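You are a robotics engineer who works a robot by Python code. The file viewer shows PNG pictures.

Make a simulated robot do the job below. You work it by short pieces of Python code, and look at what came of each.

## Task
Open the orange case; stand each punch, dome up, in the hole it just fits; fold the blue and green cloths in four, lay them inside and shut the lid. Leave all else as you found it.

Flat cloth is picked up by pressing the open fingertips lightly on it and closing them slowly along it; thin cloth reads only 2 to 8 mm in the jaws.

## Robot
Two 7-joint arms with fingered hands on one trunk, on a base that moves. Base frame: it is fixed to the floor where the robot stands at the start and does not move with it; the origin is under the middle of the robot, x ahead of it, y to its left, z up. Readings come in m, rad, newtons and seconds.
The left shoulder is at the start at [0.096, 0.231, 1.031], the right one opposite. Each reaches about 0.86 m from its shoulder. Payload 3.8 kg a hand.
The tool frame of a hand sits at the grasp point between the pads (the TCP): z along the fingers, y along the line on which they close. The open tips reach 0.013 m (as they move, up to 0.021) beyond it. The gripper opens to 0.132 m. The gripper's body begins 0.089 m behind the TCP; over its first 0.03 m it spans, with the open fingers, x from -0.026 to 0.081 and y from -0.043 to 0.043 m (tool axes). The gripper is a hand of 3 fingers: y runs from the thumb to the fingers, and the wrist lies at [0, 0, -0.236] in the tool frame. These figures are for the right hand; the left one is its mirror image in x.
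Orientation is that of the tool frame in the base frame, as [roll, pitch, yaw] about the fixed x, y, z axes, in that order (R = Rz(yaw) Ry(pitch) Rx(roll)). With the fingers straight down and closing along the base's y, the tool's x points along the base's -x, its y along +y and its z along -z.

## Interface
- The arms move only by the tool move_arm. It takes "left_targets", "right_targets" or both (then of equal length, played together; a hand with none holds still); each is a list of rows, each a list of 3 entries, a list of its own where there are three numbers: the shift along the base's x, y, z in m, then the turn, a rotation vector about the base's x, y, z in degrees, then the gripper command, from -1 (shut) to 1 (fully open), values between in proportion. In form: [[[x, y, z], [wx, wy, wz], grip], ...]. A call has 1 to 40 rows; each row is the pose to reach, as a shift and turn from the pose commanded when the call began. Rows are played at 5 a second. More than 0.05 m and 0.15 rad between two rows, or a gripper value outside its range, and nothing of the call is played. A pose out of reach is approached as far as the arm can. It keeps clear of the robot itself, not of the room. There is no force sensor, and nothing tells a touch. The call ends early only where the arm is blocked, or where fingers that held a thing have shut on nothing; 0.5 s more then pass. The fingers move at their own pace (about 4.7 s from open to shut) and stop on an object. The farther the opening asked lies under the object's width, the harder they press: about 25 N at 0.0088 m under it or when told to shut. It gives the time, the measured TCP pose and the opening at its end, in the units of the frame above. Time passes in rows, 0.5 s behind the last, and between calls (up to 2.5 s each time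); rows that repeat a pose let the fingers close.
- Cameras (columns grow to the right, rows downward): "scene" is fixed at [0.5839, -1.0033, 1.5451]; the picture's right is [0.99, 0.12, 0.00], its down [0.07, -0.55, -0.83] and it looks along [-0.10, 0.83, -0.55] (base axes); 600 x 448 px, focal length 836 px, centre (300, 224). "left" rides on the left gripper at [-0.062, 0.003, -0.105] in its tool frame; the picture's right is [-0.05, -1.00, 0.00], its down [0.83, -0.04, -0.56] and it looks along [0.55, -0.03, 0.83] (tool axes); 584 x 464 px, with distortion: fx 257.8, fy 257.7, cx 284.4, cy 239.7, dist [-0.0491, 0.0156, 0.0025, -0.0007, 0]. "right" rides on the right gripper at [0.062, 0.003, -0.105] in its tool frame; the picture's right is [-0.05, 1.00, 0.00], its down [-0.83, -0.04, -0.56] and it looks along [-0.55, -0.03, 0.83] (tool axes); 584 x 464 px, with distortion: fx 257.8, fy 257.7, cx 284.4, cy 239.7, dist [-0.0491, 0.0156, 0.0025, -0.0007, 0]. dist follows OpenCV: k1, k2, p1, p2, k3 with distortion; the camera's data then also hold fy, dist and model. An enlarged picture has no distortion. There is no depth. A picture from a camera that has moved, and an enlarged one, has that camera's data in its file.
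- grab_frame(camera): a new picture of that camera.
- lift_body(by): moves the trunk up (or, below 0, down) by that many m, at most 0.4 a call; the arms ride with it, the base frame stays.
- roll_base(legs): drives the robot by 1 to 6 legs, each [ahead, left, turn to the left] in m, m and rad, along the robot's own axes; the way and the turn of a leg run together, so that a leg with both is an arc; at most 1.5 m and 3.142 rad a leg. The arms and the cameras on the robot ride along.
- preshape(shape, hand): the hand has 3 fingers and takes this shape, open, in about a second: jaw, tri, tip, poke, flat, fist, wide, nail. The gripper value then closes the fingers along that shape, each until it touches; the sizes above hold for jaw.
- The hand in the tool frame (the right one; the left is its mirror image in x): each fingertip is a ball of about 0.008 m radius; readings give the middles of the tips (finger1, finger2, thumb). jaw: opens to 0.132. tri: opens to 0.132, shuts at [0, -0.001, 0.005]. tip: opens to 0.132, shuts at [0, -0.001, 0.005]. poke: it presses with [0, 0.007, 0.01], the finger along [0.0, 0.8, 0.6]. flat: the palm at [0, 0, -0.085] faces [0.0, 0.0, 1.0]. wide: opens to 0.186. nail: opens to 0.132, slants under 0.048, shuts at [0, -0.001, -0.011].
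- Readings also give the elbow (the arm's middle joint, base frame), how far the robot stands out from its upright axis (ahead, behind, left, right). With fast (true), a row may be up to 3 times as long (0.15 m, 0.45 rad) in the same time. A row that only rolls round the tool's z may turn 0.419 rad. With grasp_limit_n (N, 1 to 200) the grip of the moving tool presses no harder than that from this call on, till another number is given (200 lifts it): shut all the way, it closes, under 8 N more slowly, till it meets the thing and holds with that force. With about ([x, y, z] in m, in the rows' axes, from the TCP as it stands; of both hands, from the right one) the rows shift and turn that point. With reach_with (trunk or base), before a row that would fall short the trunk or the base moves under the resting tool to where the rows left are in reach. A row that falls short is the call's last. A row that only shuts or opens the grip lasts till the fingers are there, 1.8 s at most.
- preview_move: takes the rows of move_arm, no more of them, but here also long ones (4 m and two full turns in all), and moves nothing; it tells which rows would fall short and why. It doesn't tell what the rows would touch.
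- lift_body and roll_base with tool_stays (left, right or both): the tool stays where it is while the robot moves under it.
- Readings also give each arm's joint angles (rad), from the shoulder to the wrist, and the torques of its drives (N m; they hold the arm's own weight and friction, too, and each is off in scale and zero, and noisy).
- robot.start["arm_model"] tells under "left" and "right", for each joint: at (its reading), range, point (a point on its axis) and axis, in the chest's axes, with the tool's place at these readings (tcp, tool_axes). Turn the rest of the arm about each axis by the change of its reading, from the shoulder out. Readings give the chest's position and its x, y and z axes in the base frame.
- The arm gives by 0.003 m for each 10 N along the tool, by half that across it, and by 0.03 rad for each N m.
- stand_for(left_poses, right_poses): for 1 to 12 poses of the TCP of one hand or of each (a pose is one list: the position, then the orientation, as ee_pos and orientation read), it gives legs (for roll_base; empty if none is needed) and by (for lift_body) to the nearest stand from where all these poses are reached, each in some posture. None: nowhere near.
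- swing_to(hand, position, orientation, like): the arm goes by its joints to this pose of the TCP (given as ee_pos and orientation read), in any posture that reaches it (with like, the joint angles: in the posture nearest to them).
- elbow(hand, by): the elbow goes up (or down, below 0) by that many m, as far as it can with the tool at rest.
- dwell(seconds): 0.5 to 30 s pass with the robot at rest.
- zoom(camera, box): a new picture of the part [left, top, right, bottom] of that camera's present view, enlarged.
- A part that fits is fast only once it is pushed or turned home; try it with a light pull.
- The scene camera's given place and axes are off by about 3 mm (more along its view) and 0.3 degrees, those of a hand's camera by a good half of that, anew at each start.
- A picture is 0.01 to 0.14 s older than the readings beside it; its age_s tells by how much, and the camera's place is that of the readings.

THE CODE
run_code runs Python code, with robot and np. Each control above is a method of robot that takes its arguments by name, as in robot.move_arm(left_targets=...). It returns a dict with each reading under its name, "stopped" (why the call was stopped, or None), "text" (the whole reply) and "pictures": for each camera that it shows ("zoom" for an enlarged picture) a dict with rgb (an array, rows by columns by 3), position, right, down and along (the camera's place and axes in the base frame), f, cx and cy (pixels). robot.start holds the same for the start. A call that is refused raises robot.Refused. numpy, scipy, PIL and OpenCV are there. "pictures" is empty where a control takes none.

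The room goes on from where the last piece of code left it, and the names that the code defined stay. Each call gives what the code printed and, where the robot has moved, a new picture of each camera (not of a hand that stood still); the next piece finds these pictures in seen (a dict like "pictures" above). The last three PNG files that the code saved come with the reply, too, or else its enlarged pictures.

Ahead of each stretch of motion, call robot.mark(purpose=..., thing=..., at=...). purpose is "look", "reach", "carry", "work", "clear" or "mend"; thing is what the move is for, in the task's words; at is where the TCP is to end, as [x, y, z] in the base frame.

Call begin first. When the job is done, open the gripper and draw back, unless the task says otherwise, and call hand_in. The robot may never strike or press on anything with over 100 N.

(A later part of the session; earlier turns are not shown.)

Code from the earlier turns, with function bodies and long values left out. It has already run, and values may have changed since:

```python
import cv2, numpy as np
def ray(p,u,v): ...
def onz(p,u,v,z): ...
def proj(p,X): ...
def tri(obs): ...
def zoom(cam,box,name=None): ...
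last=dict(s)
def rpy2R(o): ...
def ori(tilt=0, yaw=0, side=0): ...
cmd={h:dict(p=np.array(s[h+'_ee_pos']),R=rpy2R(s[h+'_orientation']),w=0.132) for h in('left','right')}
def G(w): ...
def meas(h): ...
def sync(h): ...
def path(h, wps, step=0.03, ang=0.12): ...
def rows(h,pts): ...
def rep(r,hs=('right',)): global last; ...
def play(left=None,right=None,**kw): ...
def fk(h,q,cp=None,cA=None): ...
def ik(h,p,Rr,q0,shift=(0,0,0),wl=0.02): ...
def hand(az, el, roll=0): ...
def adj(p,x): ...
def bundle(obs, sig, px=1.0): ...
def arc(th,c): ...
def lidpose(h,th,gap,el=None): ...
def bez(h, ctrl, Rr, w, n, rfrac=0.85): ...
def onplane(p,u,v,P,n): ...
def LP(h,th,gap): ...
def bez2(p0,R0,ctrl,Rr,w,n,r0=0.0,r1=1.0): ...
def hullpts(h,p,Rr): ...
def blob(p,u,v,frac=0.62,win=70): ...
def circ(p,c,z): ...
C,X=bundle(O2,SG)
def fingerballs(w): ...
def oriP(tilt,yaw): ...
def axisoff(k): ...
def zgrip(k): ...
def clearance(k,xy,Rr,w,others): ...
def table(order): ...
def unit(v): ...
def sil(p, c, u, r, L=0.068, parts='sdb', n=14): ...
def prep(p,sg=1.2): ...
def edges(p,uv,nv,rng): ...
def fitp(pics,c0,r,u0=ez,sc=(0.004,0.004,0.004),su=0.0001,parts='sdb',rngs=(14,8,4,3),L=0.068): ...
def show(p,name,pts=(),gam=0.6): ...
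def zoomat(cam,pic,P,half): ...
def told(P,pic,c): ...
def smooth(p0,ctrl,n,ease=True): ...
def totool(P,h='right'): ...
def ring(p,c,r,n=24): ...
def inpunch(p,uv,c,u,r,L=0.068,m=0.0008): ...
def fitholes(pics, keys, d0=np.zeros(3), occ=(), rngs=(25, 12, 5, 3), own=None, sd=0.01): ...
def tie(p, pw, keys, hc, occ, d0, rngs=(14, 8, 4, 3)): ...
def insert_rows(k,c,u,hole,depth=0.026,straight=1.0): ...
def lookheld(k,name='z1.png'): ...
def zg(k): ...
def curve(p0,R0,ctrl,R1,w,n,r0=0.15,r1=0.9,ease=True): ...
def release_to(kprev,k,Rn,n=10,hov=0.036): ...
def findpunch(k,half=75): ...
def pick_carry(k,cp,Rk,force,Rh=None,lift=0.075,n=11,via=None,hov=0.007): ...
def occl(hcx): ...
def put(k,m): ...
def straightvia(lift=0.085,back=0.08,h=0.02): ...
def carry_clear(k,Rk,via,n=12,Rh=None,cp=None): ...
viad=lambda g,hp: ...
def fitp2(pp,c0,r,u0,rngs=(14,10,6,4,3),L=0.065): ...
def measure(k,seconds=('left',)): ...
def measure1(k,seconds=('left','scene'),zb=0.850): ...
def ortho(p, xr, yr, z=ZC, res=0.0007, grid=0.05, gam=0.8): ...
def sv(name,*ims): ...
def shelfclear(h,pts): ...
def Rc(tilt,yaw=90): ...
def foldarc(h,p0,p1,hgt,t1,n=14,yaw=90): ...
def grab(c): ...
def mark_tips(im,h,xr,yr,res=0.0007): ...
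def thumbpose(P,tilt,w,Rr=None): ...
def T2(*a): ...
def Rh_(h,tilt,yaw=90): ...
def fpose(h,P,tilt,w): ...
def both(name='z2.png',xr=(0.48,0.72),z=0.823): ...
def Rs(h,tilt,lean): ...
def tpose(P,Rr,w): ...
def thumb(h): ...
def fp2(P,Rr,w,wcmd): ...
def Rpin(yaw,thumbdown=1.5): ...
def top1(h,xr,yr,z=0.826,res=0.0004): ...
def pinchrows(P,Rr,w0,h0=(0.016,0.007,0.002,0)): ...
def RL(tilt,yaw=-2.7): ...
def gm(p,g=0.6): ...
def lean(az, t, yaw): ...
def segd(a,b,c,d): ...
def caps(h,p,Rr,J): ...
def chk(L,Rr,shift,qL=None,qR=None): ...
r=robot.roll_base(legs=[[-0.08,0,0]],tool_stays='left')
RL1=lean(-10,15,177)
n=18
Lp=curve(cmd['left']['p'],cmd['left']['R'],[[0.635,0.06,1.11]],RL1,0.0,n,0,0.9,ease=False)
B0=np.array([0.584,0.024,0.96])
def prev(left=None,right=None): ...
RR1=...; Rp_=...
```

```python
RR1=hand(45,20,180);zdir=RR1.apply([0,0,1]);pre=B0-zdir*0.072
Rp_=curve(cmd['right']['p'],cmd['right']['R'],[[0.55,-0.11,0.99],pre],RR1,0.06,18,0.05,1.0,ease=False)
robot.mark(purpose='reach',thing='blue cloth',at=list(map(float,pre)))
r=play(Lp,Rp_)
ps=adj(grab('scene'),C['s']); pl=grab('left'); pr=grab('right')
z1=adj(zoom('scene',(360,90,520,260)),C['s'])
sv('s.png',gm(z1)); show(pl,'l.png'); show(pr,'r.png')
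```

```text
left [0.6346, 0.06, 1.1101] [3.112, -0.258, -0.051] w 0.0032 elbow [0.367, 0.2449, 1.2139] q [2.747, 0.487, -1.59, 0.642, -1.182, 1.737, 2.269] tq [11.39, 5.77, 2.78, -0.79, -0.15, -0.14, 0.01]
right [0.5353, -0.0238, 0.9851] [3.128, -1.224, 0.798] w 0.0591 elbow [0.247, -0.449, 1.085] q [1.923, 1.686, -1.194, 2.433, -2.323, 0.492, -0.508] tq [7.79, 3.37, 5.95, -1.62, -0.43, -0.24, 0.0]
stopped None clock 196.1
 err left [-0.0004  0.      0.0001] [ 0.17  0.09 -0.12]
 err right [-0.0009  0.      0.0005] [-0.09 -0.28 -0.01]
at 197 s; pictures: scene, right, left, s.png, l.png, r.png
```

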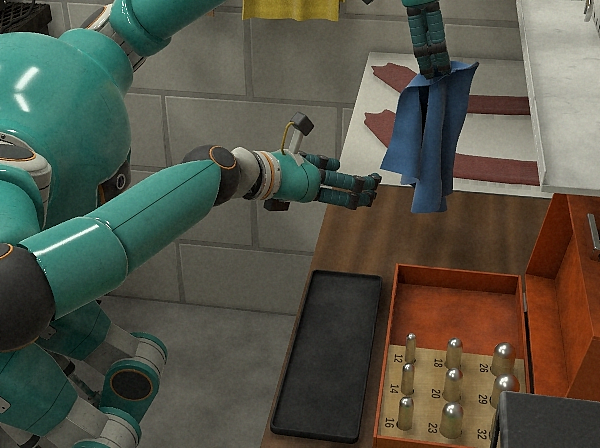

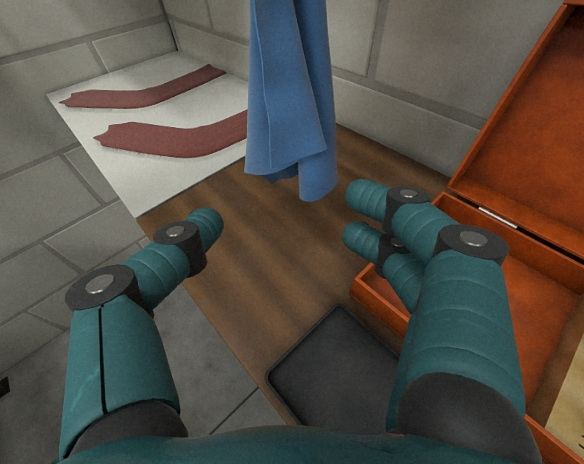

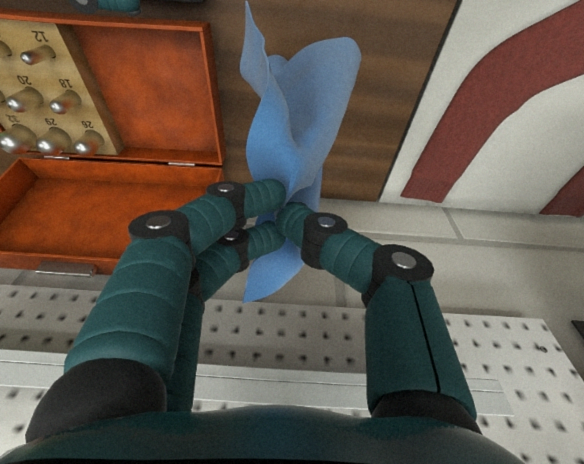

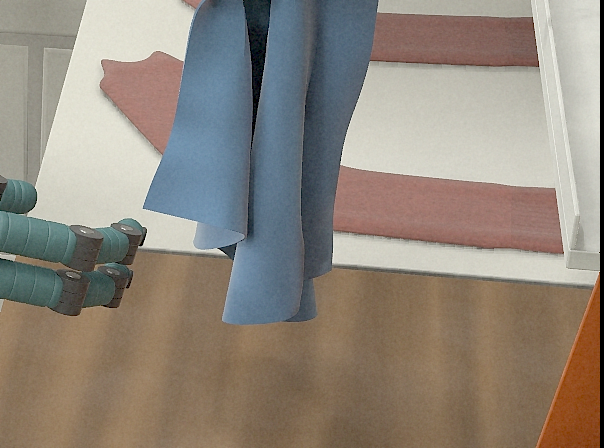

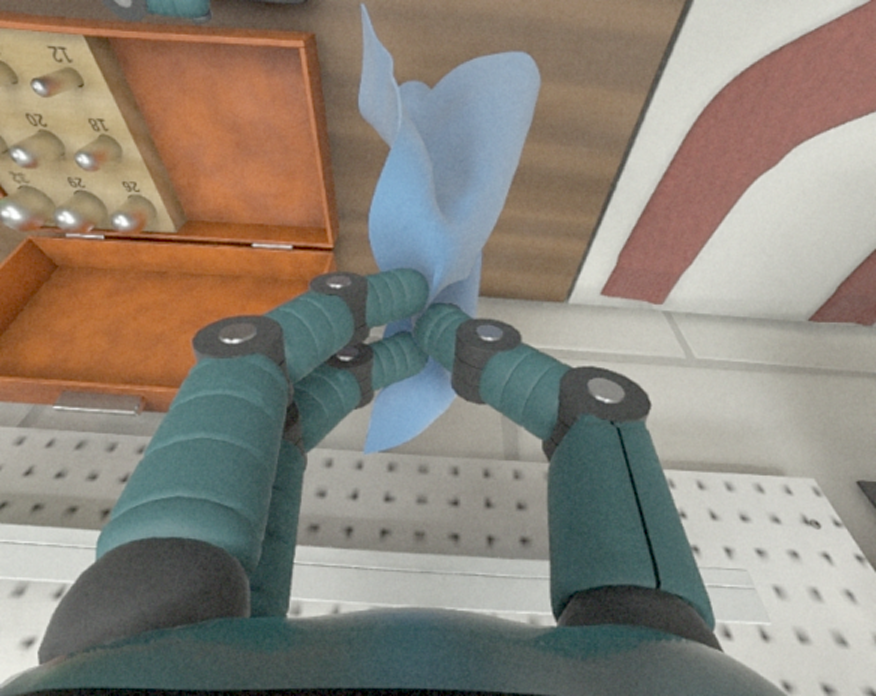

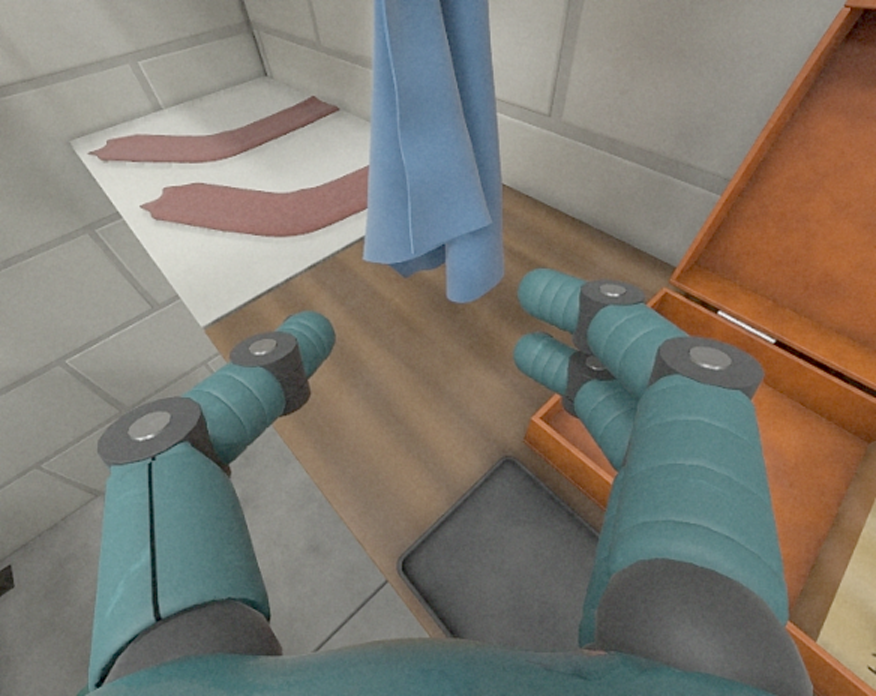

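```python
Bp=tri([(pr,412/1.5,253/1.5),(pl,362/1.5,5/1.5),(z1,143,208)]);print('B',Bp)
print('bend',tri([(pr,491/1.5,223/1.5),(z1,246,236)]))
print('pleat',tri([(pr,365/1.5,260/1.5),(z1,194,245)]),tri([(pl,535/1.5,62/1.5),(z1,194,245)]))
print('edge',tri([(pl,398/1.5,125/1.5),(ps,399,96)]))
print('A',tri([(pl,364/1.5,452/1.5),(ps,479,63)]))
a=zoom('scene',(390,40,490,115)); b=zoom('left',(220,150,350,310))
sv('z1.png',gm(a),gm(b,0.8))
print(last['left_fingertips'],last['right_fingertips'])
```

```text
B (array([0.5701, 0.0234, 0.9696]), [0.0042, 0.004, 0.0006])
bend (array([0.6252, 0.0171, 0.96  ]), [0.001, 0.001])
pleat (array([0.6   , 0.1007, 0.9053]), [0.0023, 0.0023]) (array([0.6002, 0.1195, 0.8922]), [0.001, 0.001])
edge (array([0.5877, 0.05  , 1.068 ]), [0.0016, 0.0016])
A (array([0.6879, 0.0356, 1.1244]), [0.0022, 0.0022])
[[-0.012, 0.0054, 0.0042], [0.012, 0.0053, 0.0041], [0.0004, -0.006, 0.0029]] [[0.012, 0.0379, 0.0051], [-0.0117, 0.0377, 0.005], [-0.0005, -0.0395, 0.0036]]
at 197 s; pictures: z1.png
```

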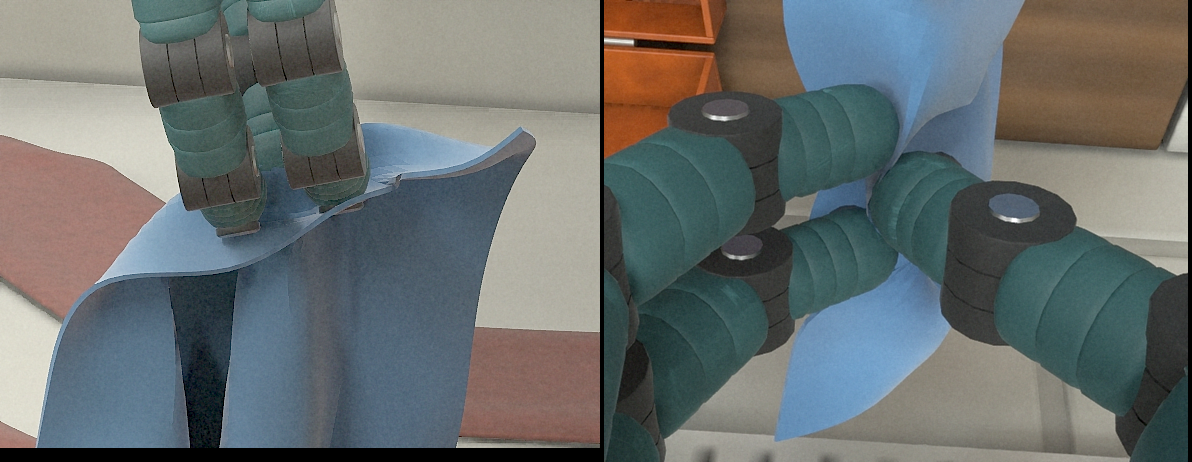

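```python
RR2=hand(33,18,180);zd=RR2.apply([0,0,1]);Pg=np.array([0.598,0.024,0.994])-0.004*zd
pts=[(p,R,w) for (p,R,_),w in zip(curve(cmd['right']['p'],cmd['right']['R'],[Pg-zd*0.03,Pg],RR2,0.05,4,0,0.8),[0.055,0.05,0.045,0.04])]
pts+=[(Pg,RR2,0.0),(Pg,RR2,0.0)]
prev(None,pts)
robot.mark(purpose='reach',thing='blue cloth',at=list(map(float,Pg)))
r=play(None,pts,grasp_limit_n=18)
print(r['left_grip_width'],r['right_fingertips'])
pr=grab('right');z1=adj(zoom('scene',(340,40,520,220)),C['s'])
sv('s.png',gm(z1)); show(pr,'r.png')
```

```text
every row is in reach
right [0.594, 0.0219, 0.9954] [-3.14, -1.253, 0.578] w 0.0 elbow [0.3361, -0.392, 1.062] q [1.967, 1.347, -1.162, 2.311, -2.545, 0.897, -0.271] tq [11.39, 3.85, 6.45, -1.44, -0.62, -0.14, -0.05]
stopped None clock 201.5
 err right [-0.0008 -0.      0.0002] [-0.09  0.19  0.2 ]
0.0032 [[0.0121, 0.0033, 0.0053], [-0.012, 0.0061, 0.0063], [-0.0005, -0.0057, 0.0047]]
at 202 s; pictures: scene, right, s.png, r.png
```

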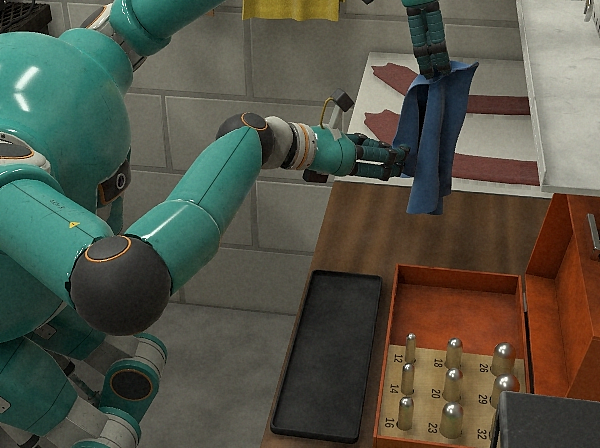

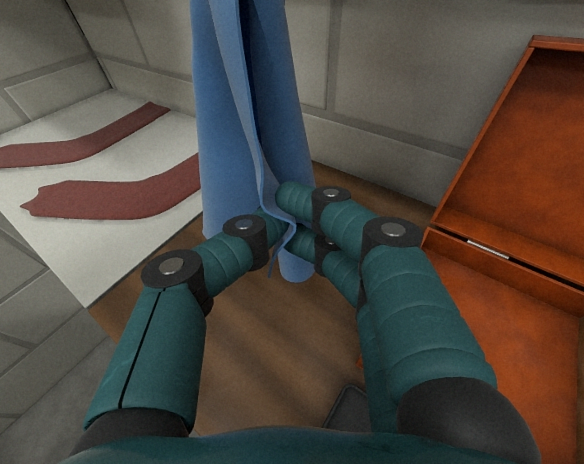

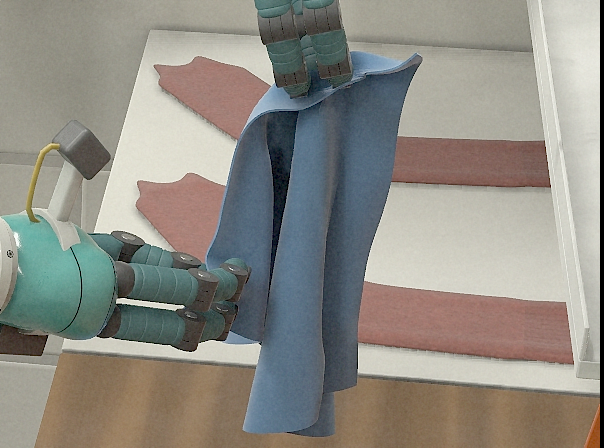

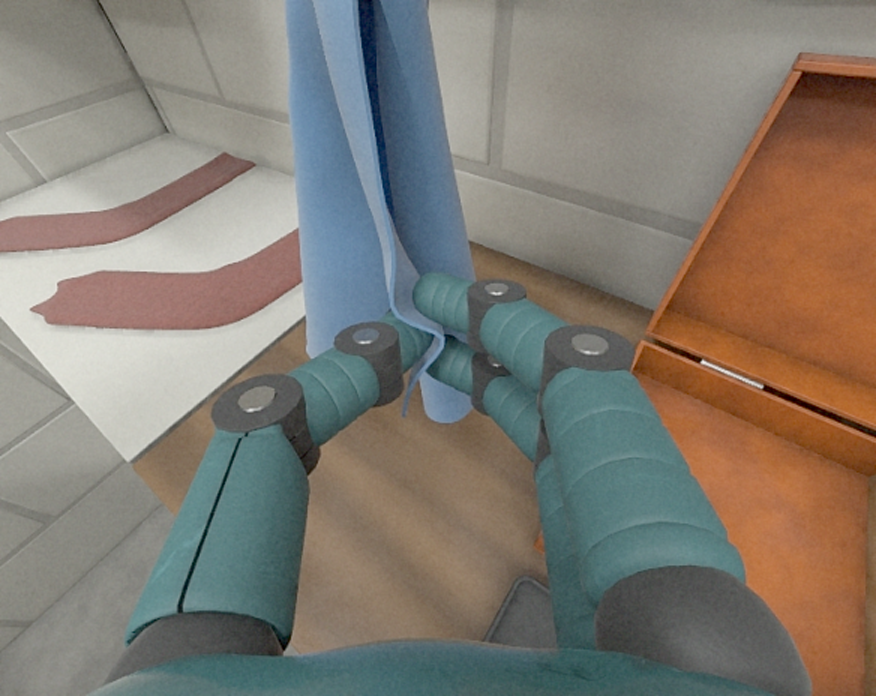

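```python
RR3=lean(65,32,177);PR3=np.array([0.473,0.045,1.075]);RL3=lean(-10,12,177);PL3=np.array([0.633,0.045,1.075])
n=12
Rp_=curve(cmd['right']['p'],cmd['right']['R'],[[0.55,0.025,0.985],[0.485,0.04,1.01],PR3],RR3,0.0,n,0,0.95,ease=False)
Lp=curve(cmd['left']['p'],cmd['left']['R'],[[0.635,0.055,1.11],PL3],RL3,0.0,n,0,1,ease=False)
print([round(float(np.linalg.norm(a[0]-b[0])),3) for a,b in zip(Lp,Rp_)])
prev(Lp,Rp_)
qq=(None,None)
for a,b in list(zip(Lp,Rp_))[2::3]: qq=chk(a,b,(0,0,0),*qq)
```

```text
[0.132, 0.137, 0.14, 0.143, 0.146, 0.149, 0.151, 0.153, 0.154, 0.156, 0.158, 0.16]
every row is in reach
L [ 2.72  0.47 -1.53  0.61 -1.23  1.76  2.26] 0.0 0.0 el [0.37 0.24 1.21] | R [ 2.    1.31 -1.02  2.31 -2.14  1.09 -0.27] 0.0 0.0 el [ 0.34 -0.38  1.07] gap 0.08 shelf 0.09
L [ 2.71  0.45 -1.51  0.6  -1.25  1.77  2.27] 0.0 0.0 el [0.37 0.24 1.2 ] | R [ 2.11  1.26 -0.95  2.25 -1.78  1.24 -0.2 ] 0.0 0.0 el [ 0.35 -0.37  1.09] gap 0.066 shelf 0.088
L [ 2.69  0.45 -1.51  0.62 -1.25  1.76  2.28] 0.0 0.0 el [0.37 0.24 1.2 ] | R [ 2.22  1.21 -0.93  2.1  -1.45  1.35 -0.13] 0.0 0.0 el [ 0.36 -0.35  1.11] gap 0.044 shelf 0.085
L [ 2.67  0.46 -1.51  0.66 -1.24  1.74  2.31] 0.0 0.0 el [0.38 0.24 1.19] | R [ 2.33  1.16 -0.94  1.9  -1.2   1.46 -0.1 ] 0.0 0.0 el [ 0.36 -0.33  1.14] gap 0.032 shelf 0.083
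at 202 s; pictures: scene
```

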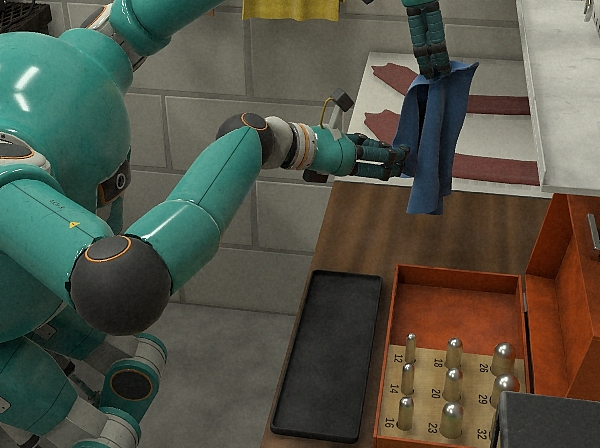

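```python
PR3=np.array([0.476,0.045,1.075])
Rp_=curve(cmd['right']['p'],cmd['right']['R'],[[0.553,0.025,0.987],[0.489,0.04,1.012],PR3],RR3,0.0,n,0,0.95,ease=False)
robot.mark(purpose='mend',thing='blue cloth',at=list(map(float,PR3)))
r=play(Lp,Rp_)
print(r['left_fingertips'],r['right_fingertips'])
pr=grab('right');pl=grab('left');z1=adj(zoom('scene',(270,50,510,250)),C['s'])
sv('s.png',gm(z1)); show(pr,'r.png');show(pl,'l.png')
```

```text
left [0.6297, 0.044, 1.0766] [3.112, -0.202, -0.052] w 0.0032 elbow [0.3749, 0.2399, 1.2001] q [2.7, 0.463, -1.585, 0.672, -1.164, 1.724, 2.309] tq [10.58, 6.77, 2.37, -2.28, -2.38, -2.06, 0.04]
right [0.4776, 0.0445, 1.0747] [-2.616, -0.201, -0.108] w 0.0 elbow [0.3559, -0.3321, 1.149] q [2.389, 1.185, -1.023, 1.89, -1.169, 1.414, -0.124] tq [13.35, -0.5, 6.95, -0.22, 2.21, -0.22, -0.12]
stopped None clock 204.9
 err left [-0.0033 -0.001   0.0016] [-0.19  0.35 -0.18]
 err right [ 0.0016 -0.0005 -0.0003] [ 0.02 -0.07 -0.1 ]
[[-0.012, 0.0054, 0.0042], [0.0116, 0.006, 0.0045], [0.0004, -0.006, 0.0029]] [[0.0124, 0.0051, 0.0069], [-0.012, 0.0035, 0.0073], [-0.0005, -0.0057, 0.0047]]
at 205 s; pictures: scene, right, left, s.png, r.png, l.png
```

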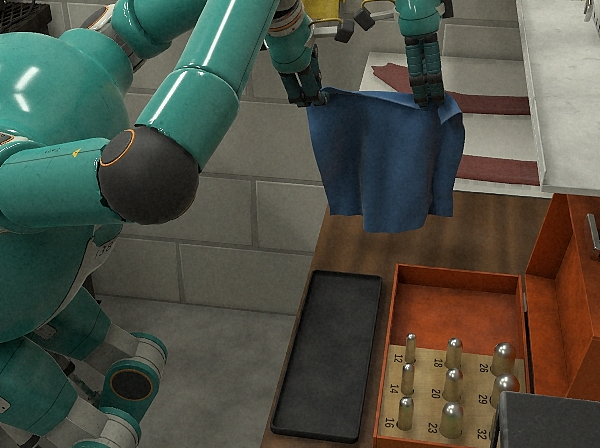

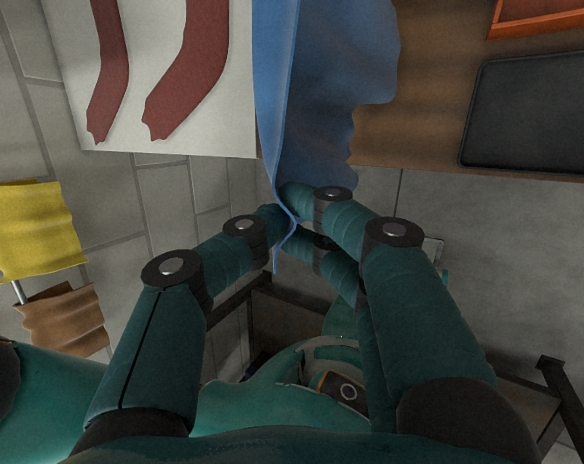

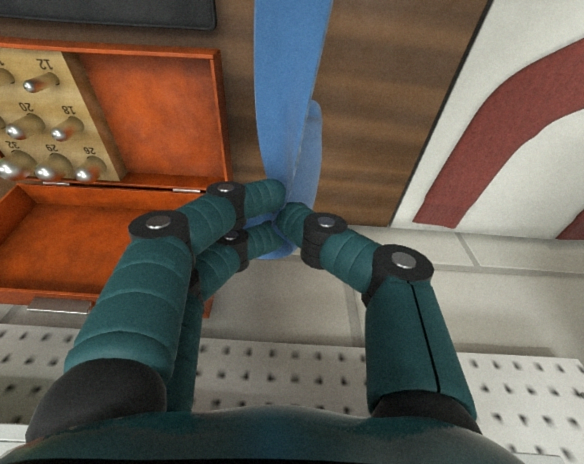

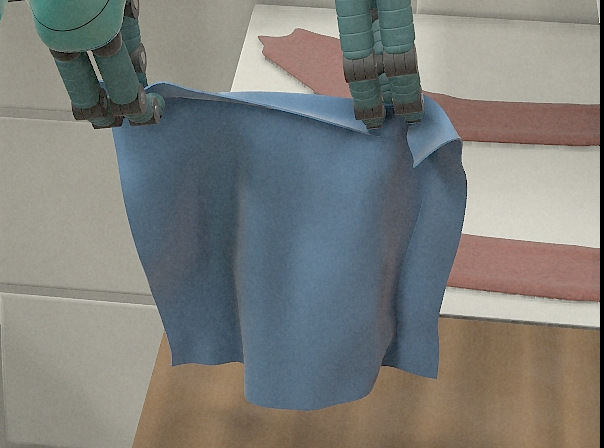

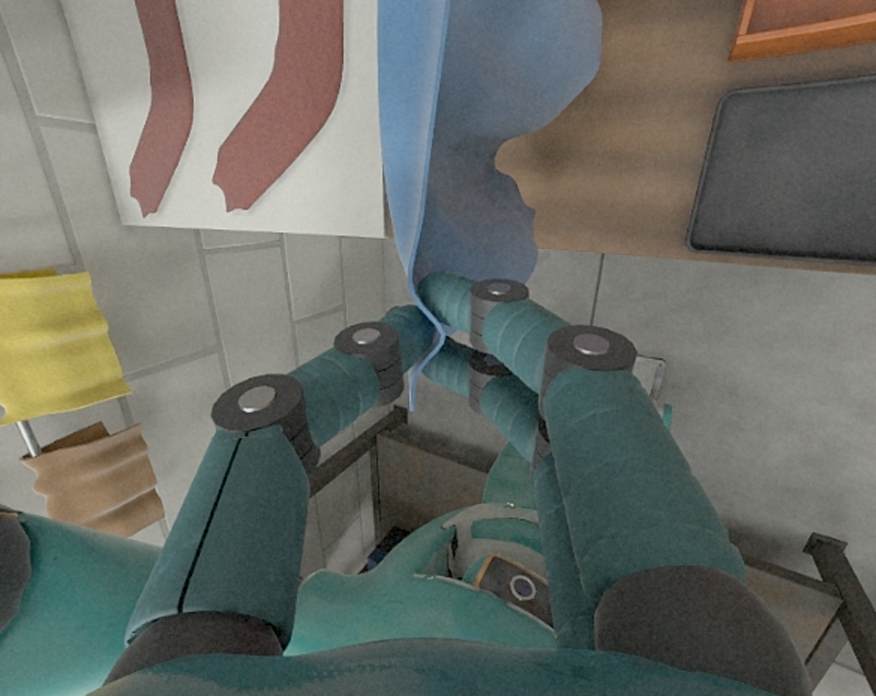

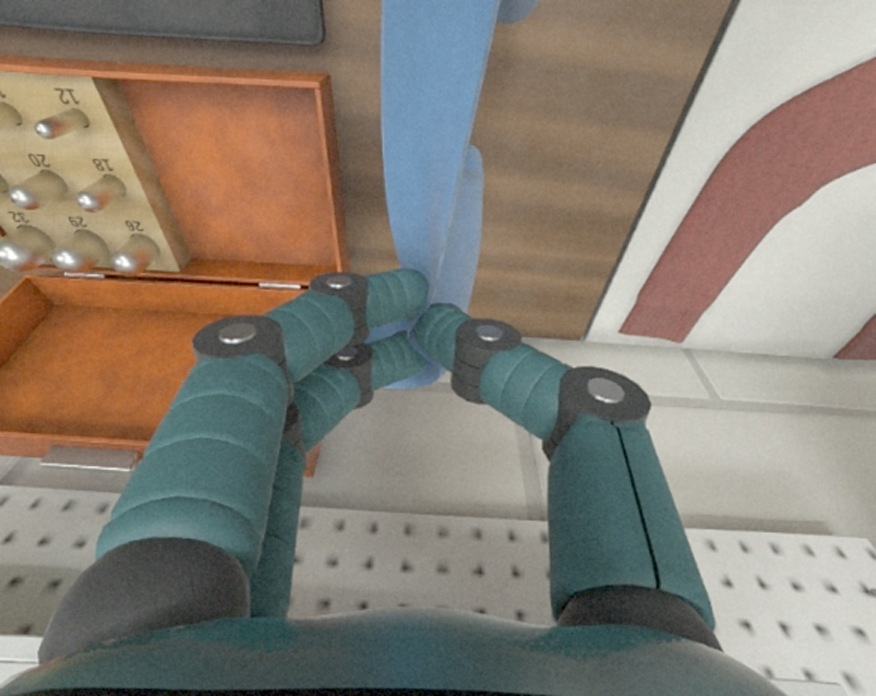

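```python
a=zoom('scene',(400,70,480,130))
sv('z1.png',gm(a))
zr=zoom('right',(240,0,460,260)); 
sv('z2.png',gm(zr))
print('near bottom corner',tri([(z1,173,365),(pr,537/1.5,262/1.5)]))
print('pleat',tri([(z1,245,400),(pr,545/1.5,128/1.5)]),tri([(z1,310,410),(pr,601/1.5,35/1.5)]),tri([(z1,240,362),(pr,497/1.5,160/1.5)]))
print('far bottom corner', [onz(z1,437,377,z).round(3) for z in (0.82,0.84,0.86,0.88)])
print('table edge',[onz(pr,u/1.5,v/1.5,0.82).round(3) for u,v in[(386,238),(600,252),(860,271)]])
print('tray',[onz(pr,u/1.5,v/1.5,0.83).round(3) for u,v in[(688,245),(722,95)]])
```

```text
near bottom corner (array([0.4894, 0.0633, 0.8673]), [0.0128, 0.0128])
pleat (array([0.5624, 0.0657, 0.8434]), [0.0113, 0.0113]) (array([0.606 , 0.0267, 0.8664]), [0.0115, 0.0115]) (array([0.55  , 0.104 , 0.8469]), [0.0045, 0.0045])
far bottom corner [array([0.685, 0.141, 0.82 ]), array([0.682, 0.109, 0.84 ]), array([0.679, 0.078, 0.86 ]), array([0.677, 0.046, 0.88 ])]
table edge [array([0.493, 0.24 , 0.82 ]), array([0.48 , 0.024, 0.82 ]), array([ 0.471, -0.136,  0.82 ])]
tray [array([ 0.487, -0.037,  0.83 ]), array([ 0.582, -0.042,  0.83 ])]
at 208 s; pictures: z1.png, z2.png
```

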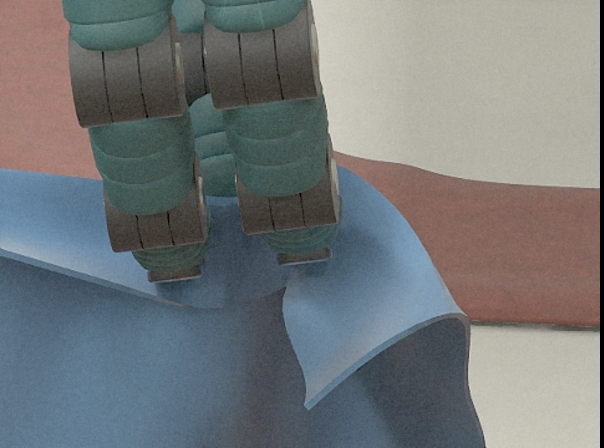

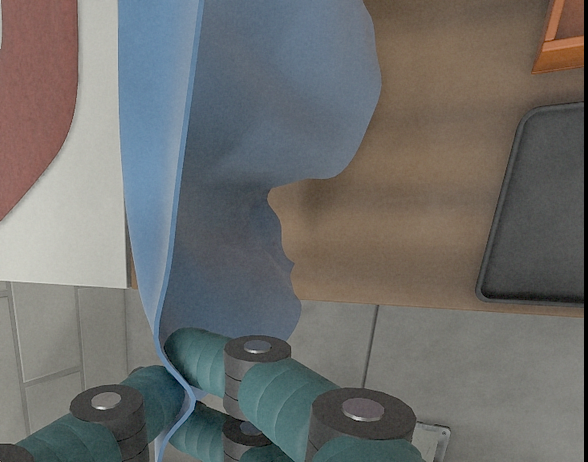

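```python
z1=adj(zoom('scene',(290,70,490,250)),C['s']);zr=zoom('right',(240,0,460,260));pl=grab('left')
sv('z1.png',gm(z1),gm(zr))
show(pl,'l.png')
```

```text
at 208 s; pictures: z1.png, l.png
```

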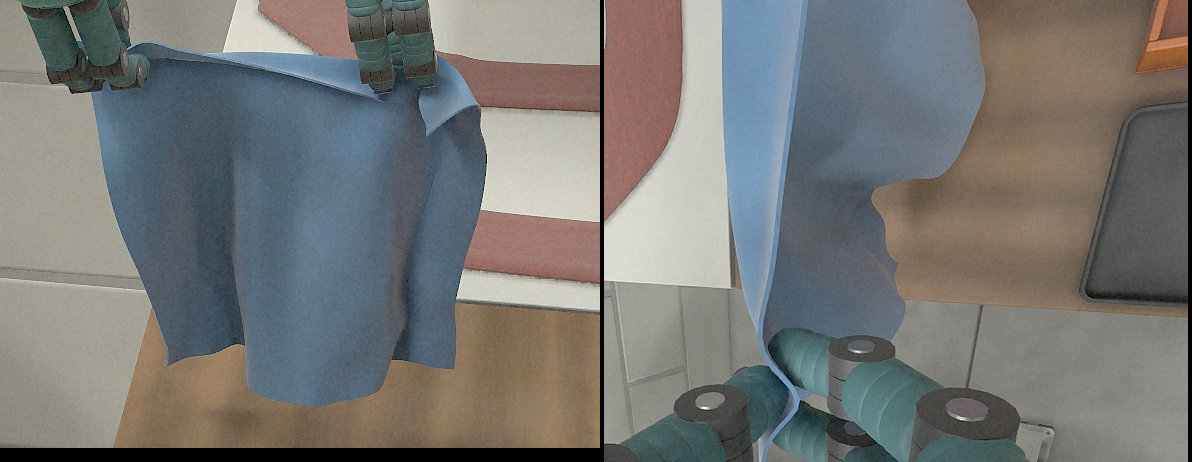

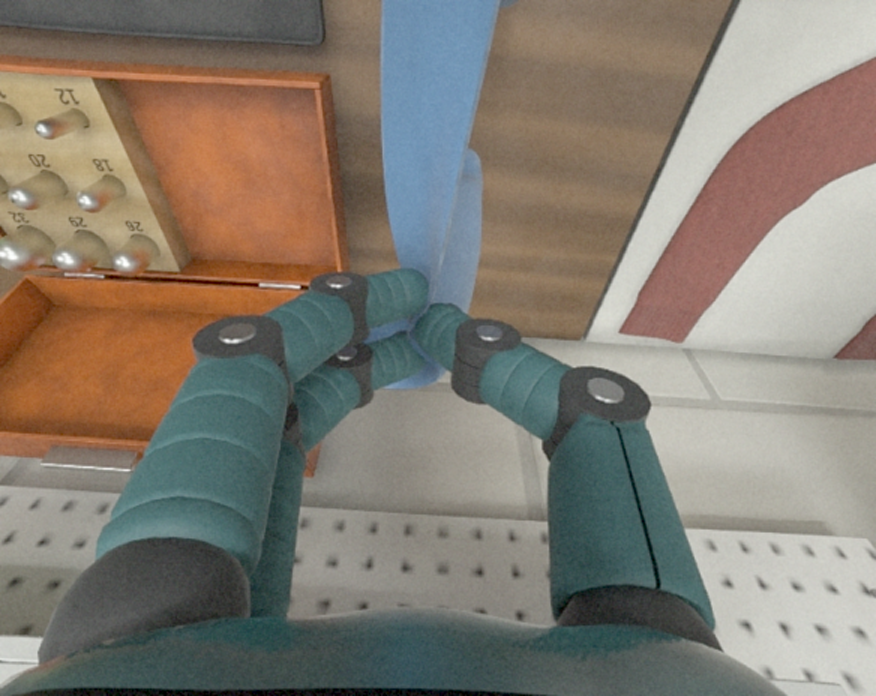

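```python
yz=[(0.047,1.06),(0.058,1.046),(0.078,1.032),(0.10,1.016),(0.122,0.999),(0.144,0.981),(0.164,0.963),(0.180,0.946),(0.188,0.932)]
Lp=[(np.array([0.630,y,z]),RL3,0.0) for y,z in yz]
Rp_=[(np.array([0.479,y,z]),RR3,0.0) for y,z in yz]
prev(Lp,Rp_)
qq=(None,None)
for a,b in list(zip(Lp,Rp_))[2::3]: qq=chk(a,b,(0,0,0),*qq)
```

```text
every row is in reach
L [ 2.61  0.65 -1.54  1.01 -1.24  1.63  2.44] 0.0 0.0 el [0.39 0.3  1.19] | R [ 2.31  1.1  -1.03  1.95 -1.29  1.35 -0.04] 0.0 0.0 el [ 0.38 -0.31  1.13] gap 0.028 shelf 0.076
L [ 2.5   0.87 -1.52  1.3  -1.31  1.56  2.48] 0.0 0.0 el [0.39 0.38 1.16] | R [ 2.27  0.91 -1.1   1.93 -1.47  1.28  0.09] 0.0 0.0 el [ 0.41 -0.26  1.11] gap 0.028 shelf 0.079
L [ 2.39  1.   -1.5   1.45 -1.38  1.49  2.48] 0.0 0.0 el [0.39 0.42 1.13] | R [ 2.22  0.77 -1.17  1.9  -1.61  1.22  0.17] 0.0 0.0 el [ 0.42 -0.22  1.09] gap 0.028 shelf 0.096
at 208 s; pictures: scene
```

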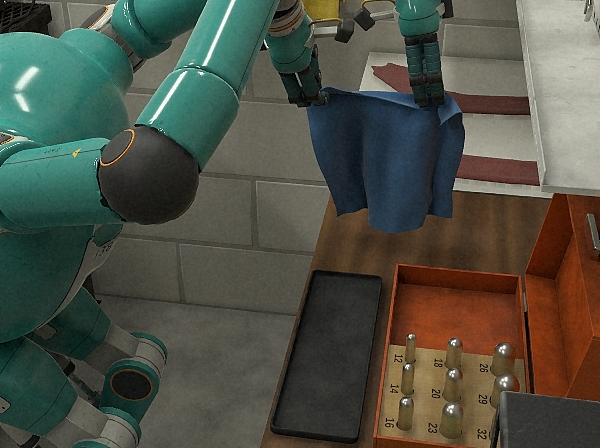

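```python
dxs=[-0.004,-0.008,-0.012]+[-0.012]*6
Lp=[(np.array([0.630+d,y,z]),RL3,0.0) for (y,z),d in zip(yz,dxs)]
Rp_=[(np.array([0.479+d,y,z]),RR3,0.0) for (y,z),d in zip(yz,dxs)]
robot.mark(purpose='work',thing='blue cloth',at=[0.467,0.188,0.932])
r=play(Lp,Rp_)
pr=grab('right');pl=grab('left');z1=adj(zoom('scene',(270,110,510,290)),C['s'])
sv('s.png',gm(z1)); show(pr,'r.png');show(pl,'l.png')
```

```text
left [0.6161, 0.1877, 0.9322] [3.112, -0.206, -0.049] w 0.0032 elbow [0.376, 0.4262, 1.1619] q [2.512, 1.025, -1.684, 1.518, -1.274, 1.384, 2.498] tq [10.91, 3.58, 4.83, -2.11, -1.85, -1.01, -0.03]
right [0.468, 0.1878, 0.9328] [-2.62, -0.203, -0.108] w 0.0 elbow [0.418, -0.2231, 1.1079] q [2.299, 0.796, -1.251, 1.941, -1.583, 1.159, 0.218] tq [14.2, 1.52, 7.19, 0.39, 0.87, -0.8, -0.04]
stopped None clock 210.1
 err left [-0.0019 -0.0003  0.0002] [-0.2   0.12 -0.01]
 err right [ 0.001  -0.0002  0.0008] [-0.22 -0.16 -0.14]
at 211 s; pictures: scene, right, left, s.png, r.png, l.png
```

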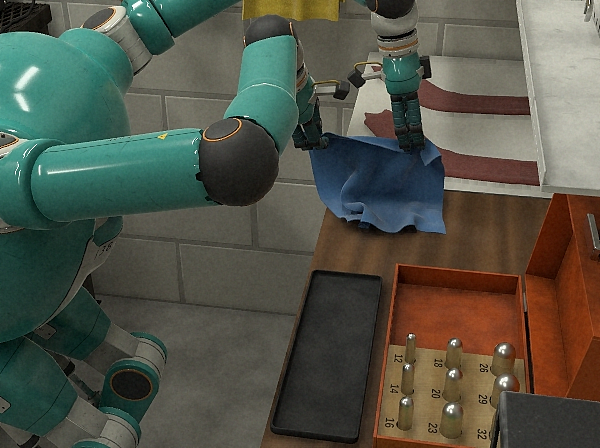

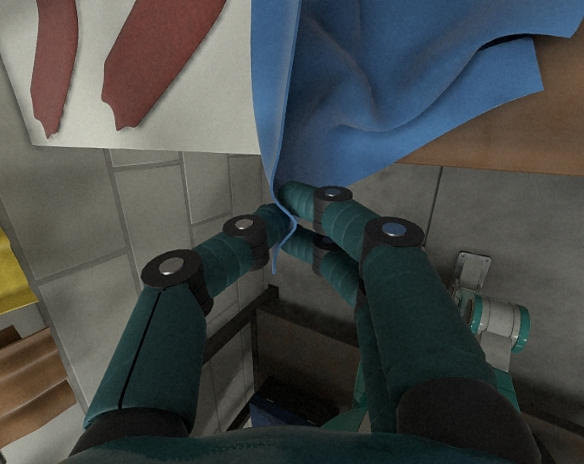

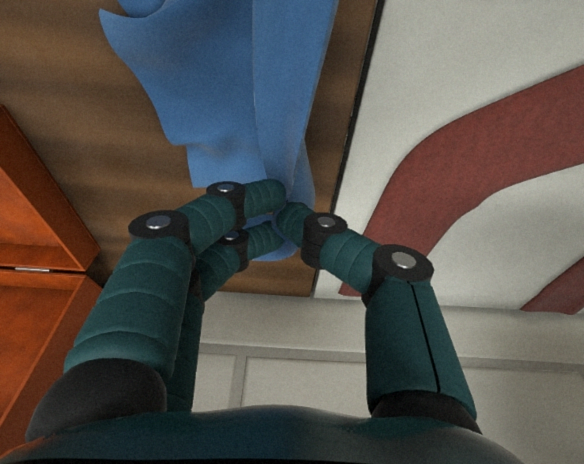

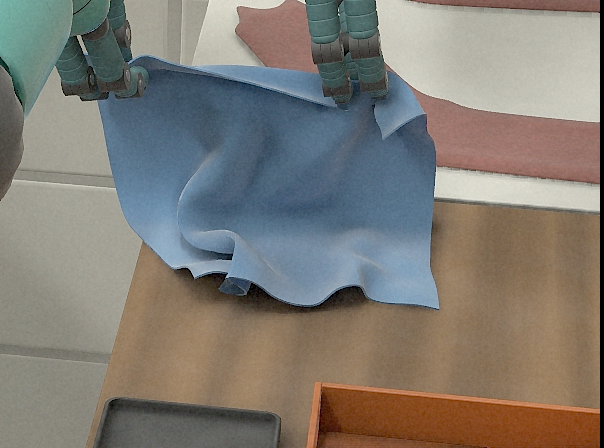

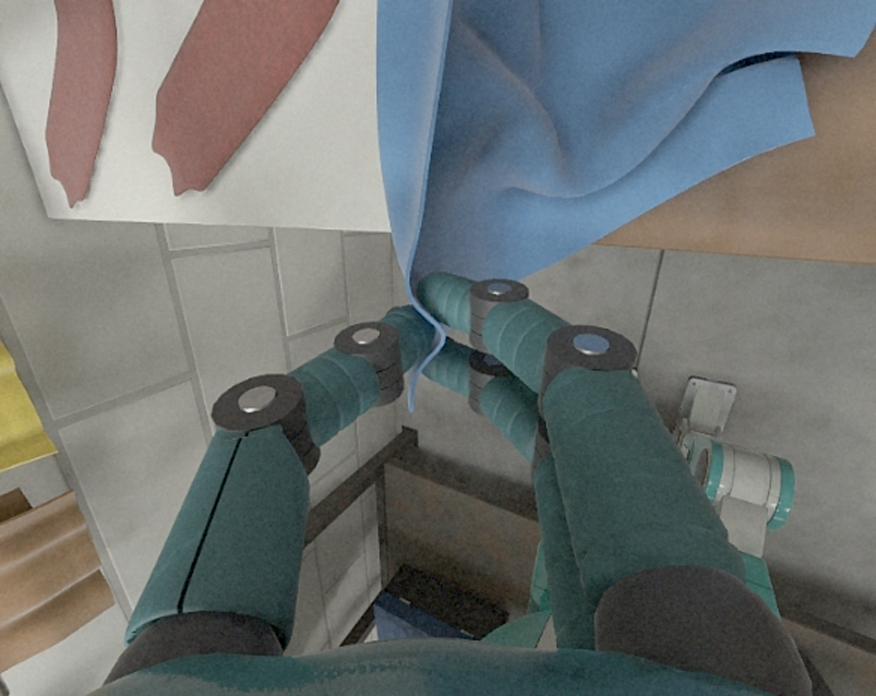

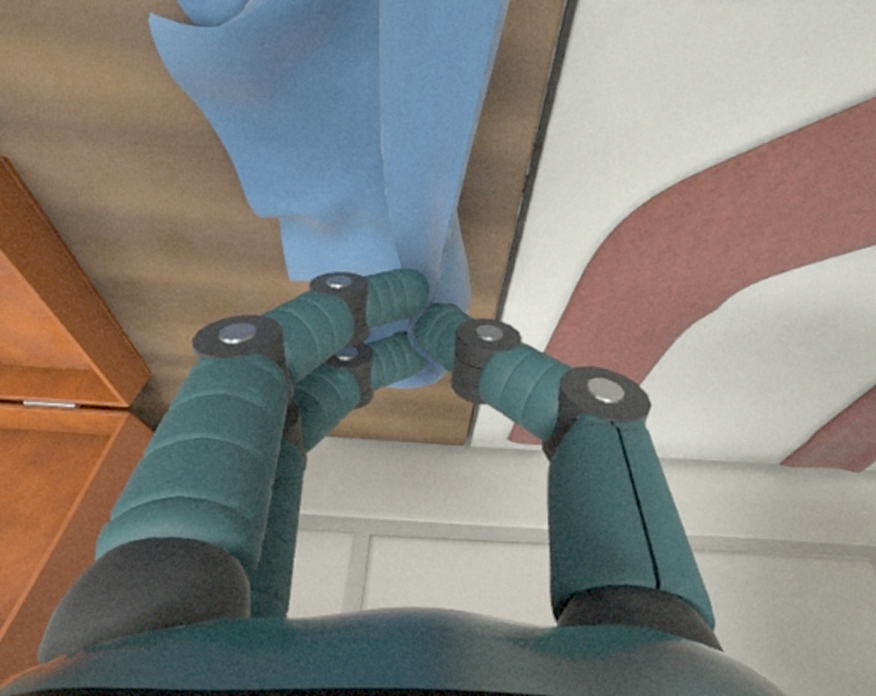

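```python
pr=grab('right');pl=grab('left');z1=adj(zoom('scene',(300,120,460,250)),C['s'])
xr=(0.42,0.74);yr=(0.0,0.26)
sv('z1.png',ortho(pr,xr,yr,z=0.823,res=0.0006,grid=0.02),ortho(pl,xr,yr,z=0.823,res=0.0006,grid=0.02),ortho(z1,xr,yr,z=0.823,res=0.0006,grid=0.02))
sv('z2.png',gm(z1)); show(pr,'r.png')
```

```text
at 211 s; pictures: z1.png, z2.png, r.png
```

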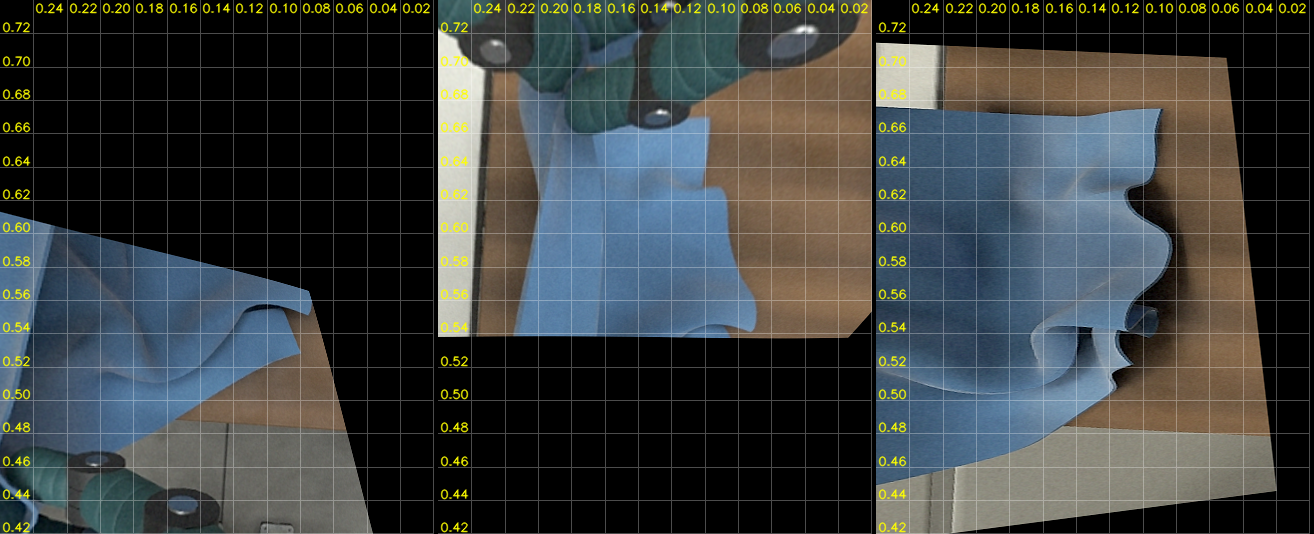

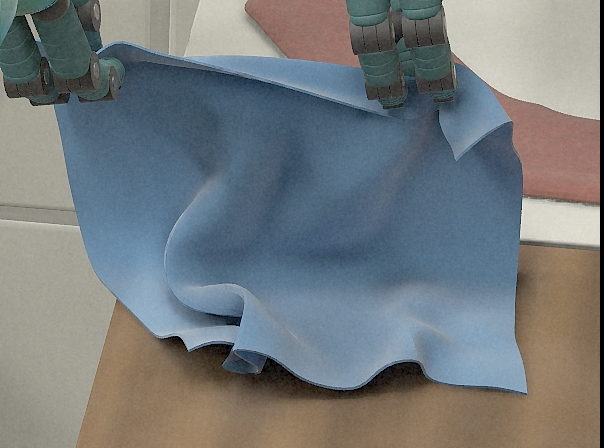

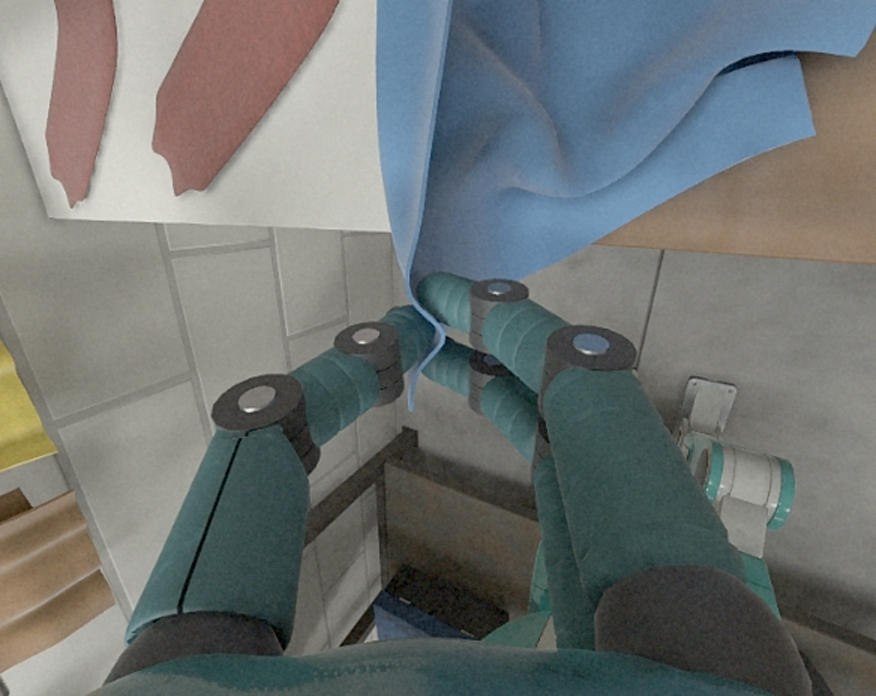

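```python
for az,el in [(-110,20),(-90,20),(-70,20)]:
    print(az,el)
    Rl=hand(az,el,180);zd=Rl.apply([0,0,1]);A0=np.array([0.535,0.11,0.95])
    q=chk((A0-zd*0.08,Rl),([0.51,0.07,1.15],lean(20,20,235)),(0,0,0))
    q=chk((A0,Rl),([0.51,0.07,1.15],lean(20,20,235)),(0,0,0),*q)
    q=chk(([0.665,0.06,1.07],lean(-10,28,0)),([0.465,0.06,1.07],lean(70,25,177)),(0,0,0),*q)
```

```text
-110 20
L [ 1.76  1.13 -0.87  1.26 -0.51  1.5   0.25] 0.0 0.0 el [0.37 0.5  1.  ] | R [ 2.72  0.82 -1.2   1.39 -1.27  1.82 -1.26] 0.0 0.0 el [ 0.36 -0.21  1.23] gap 0.216 shelf 0.112
L [ 1.75  1.09 -0.95  1.46 -0.52  1.27  0.28] 0.0 0.0 el [0.37 0.49 0.99] | R [ 2.74  0.83 -1.23  1.39 -1.25  1.8  -1.27] 0.0 0.0 el [ 0.36 -0.21  1.23] gap 0.193 shelf 0.147
L [ 2.57  0.67 -1.36  1.1  -1.54  1.54 -0.57] 0.0 0.0 el [0.39 0.31 1.18] | R [ 2.47  1.09 -1.11  1.81 -1.1   1.49 -0.11] 0.0 0.0 el [ 0.37 -0.3   1.17] gap 0.032 shelf 0.045
-90 20
L [ 1.41  1.34 -0.54  1.75 -0.68  1.06  0.58] 0.0 0.0 el [0.3  0.57 0.98] | R [ 2.72  0.82 -1.2   1.39 -1.27  1.82 -1.26] 0.0 0.0 el [ 0.36 -0.21  1.23] gap 0.202 shelf 0.202
L [ 1.5   1.2  -0.68  1.81 -0.82  0.9   0.68] 0.0 0.0 el [0.33 0.54 0.96] | R [ 2.74  0.83 -1.23  1.39 -1.25  1.8  -1.27] 0.0 0.0 el [ 0.36 -0.21  1.23] gap 0.18 shelf 0.21
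L [ 2.55  0.66 -1.31  1.1  -1.59  1.57 -0.57] 0.0 0.0 el [0.4  0.31 1.17] | R [ 2.47  1.09 -1.11  1.81 -1.1   1.49 -0.11] 0.0 0.0 el [ 0.37 -0.3   1.17] gap 0.032 shelf 0.045
-70 20
L [ 1.64  1.73 -0.98  2.18 -0.59  0.43  0.7 ] 0.0 0.0 el [0.23 0.6  1.07] | R [ 2.72  0.82 -1.2   1.39 -1.27  1.82 -1.26] 0.0 0.0 el [ 0.36 -0.21  1.23] gap 0.187 shelf 0.263
L [ 1.85  1.49 -1.23  2.14 -1.04  0.29  1.1 ] 0.0 0.0 el [0.3  0.57 1.05] | R [ 2.74  0.83 -1.23  1.39 -1.25  1.8  -1.27] 0.0 0.0 el [ 0.36 -0.21  1.23] gap 0.164 shelf 0.251
L [ 2.6   0.67 -1.43  1.1  -1.49  1.51 -0.57] 0.0 0.0 el [0.39 0.31 1.19] | R [ 2.47  1.09 -1.11  1.81 -1.1   1.49 -0.11] 0.0 0.0 el [ 0.37 -0.3   1.17] gap 0.032 shelf 0.045
at 211 s; pictures: none, as the robot has not moved
```

```python
RLs=hand(-100,20,180);PLs=np.array([0.56,0.215,0.965]);RR4=lean(20,20,230);PR4=np.array([0.51,0.06,1.15])
n=15
p0=cmd['left']['p'];R0=cmd['left']['R']
Lp=[(p0,R0,0.05)]+curve(p0,R0,[[0.63,0.21,0.99],[0.59,0.22,0.98],PLs],RLs,0.05,n,0.0,1.0,ease=False)
Rp_=[(cmd['right']['p'],cmd['right']['R'],0.0)]+curve(cmd['right']['p'],cmd['right']['R'],[[0.47,0.12,1.0],[0.50,0.065,1.12],PR4],RR4,0.0,n,0.15,1.0,ease=True)
prev(Lp,Rp_)
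qq=(None,None)
for a,b in list(zip(Lp,Rp_))[1::2]: qq=chk(a,b,(0,0,0),*qq)
print([round(float(np.linalg.norm((b[1]*a[1].inv()).as_rotvec())),3) for a,b in zip(Lp,Lp[1:])])
```

```text
every row is in reach
L [ 2.39  1.09 -1.49  1.56 -1.36  1.41  2.41] 0.0 0.0 el [0.38 0.45 1.14] | R [ 2.27  0.84 -1.16  1.96 -1.55  1.23  0.18] 0.0 0.0 el [ 0.41 -0.24  1.1 ] gap 0.039 shelf 0.108
L [ 2.28  1.21 -1.32  1.64 -1.36  1.33  2.19] 0.0 0.0 el [0.36 0.49 1.12] | R [ 2.3   0.92 -1.08  1.92 -1.42  1.33  0.02] 0.0 0.0 el [ 0.4  -0.26  1.12] gap 0.081 shelf 0.116
L [ 2.15  1.31 -1.18  1.68 -1.28  1.23  1.92] 0.0 0.0 el [0.34 0.52 1.1 ] | R [ 2.39  0.95 -1.06  1.81 -1.3   1.46 -0.22] 0.0 0.0 el [ 0.39 -0.26  1.15] gap 0.113 shelf 0.127
L [ 2.01  1.38 -1.06  1.7  -1.15  1.13  1.61] 0.0 0.0 el [0.32 0.54 1.08] | R [ 2.49  0.95 -1.08  1.68 -1.23  1.58 -0.45] 0.0 0.0 el [ 0.38 -0.26  1.17] gap 0.141 shelf 0.138
L [ 1.86  1.42 -0.95  1.68 -0.96  1.08  1.26] 0.0 0.0 el [0.31 0.56 1.06] | R [ 2.58  0.93 -1.12  1.57 -1.2   1.67 -0.67] 0.0 0.0 el [ 0.37 -0.25  1.19] gap 0.172 shelf 0.147
L [ 1.73  1.41 -0.86  1.62 -0.77  1.11  0.9 ] 0.0 0.0 el [0.31 0.56 1.03] | R [ 2.65  0.91 -1.16  1.48 -1.2   1.73 -0.86] 0.0 0.0 el [ 0.37 -0.24  1.21] gap 0.202 shelf 0.156
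L [ 1.65  1.36 -0.81  1.54 -0.61  1.2   0.57] 0.0 0.0 el [0.31 0.56 1.01] | R [ 2.7   0.88 -1.2   1.43 -1.22  1.78 -1.03] 0.0 0.0 el [ 0.36 -0.23  1.22] gap 0.226 shelf 0.158
L [ 1.62  1.3  -0.82  1.43 -0.49  1.33  0.28] 0.0 0.0 el [0.33 0.55 1.  ] | R [ 2.74  0.86 -1.23  1.42 -1.25  1.8  -1.19] 0.0 0.0 el [ 0.36 -0.22  1.23] gap 0.245 shelf 0.152
[0.126, 0.126, 0.126, 0.126, 0.126, 0.126, 0.126, 0.126, 0.126, 0.126, 0.126, 0.126, 0.126, 0.126, 0.126]
at 211 s; pictures: scene
```

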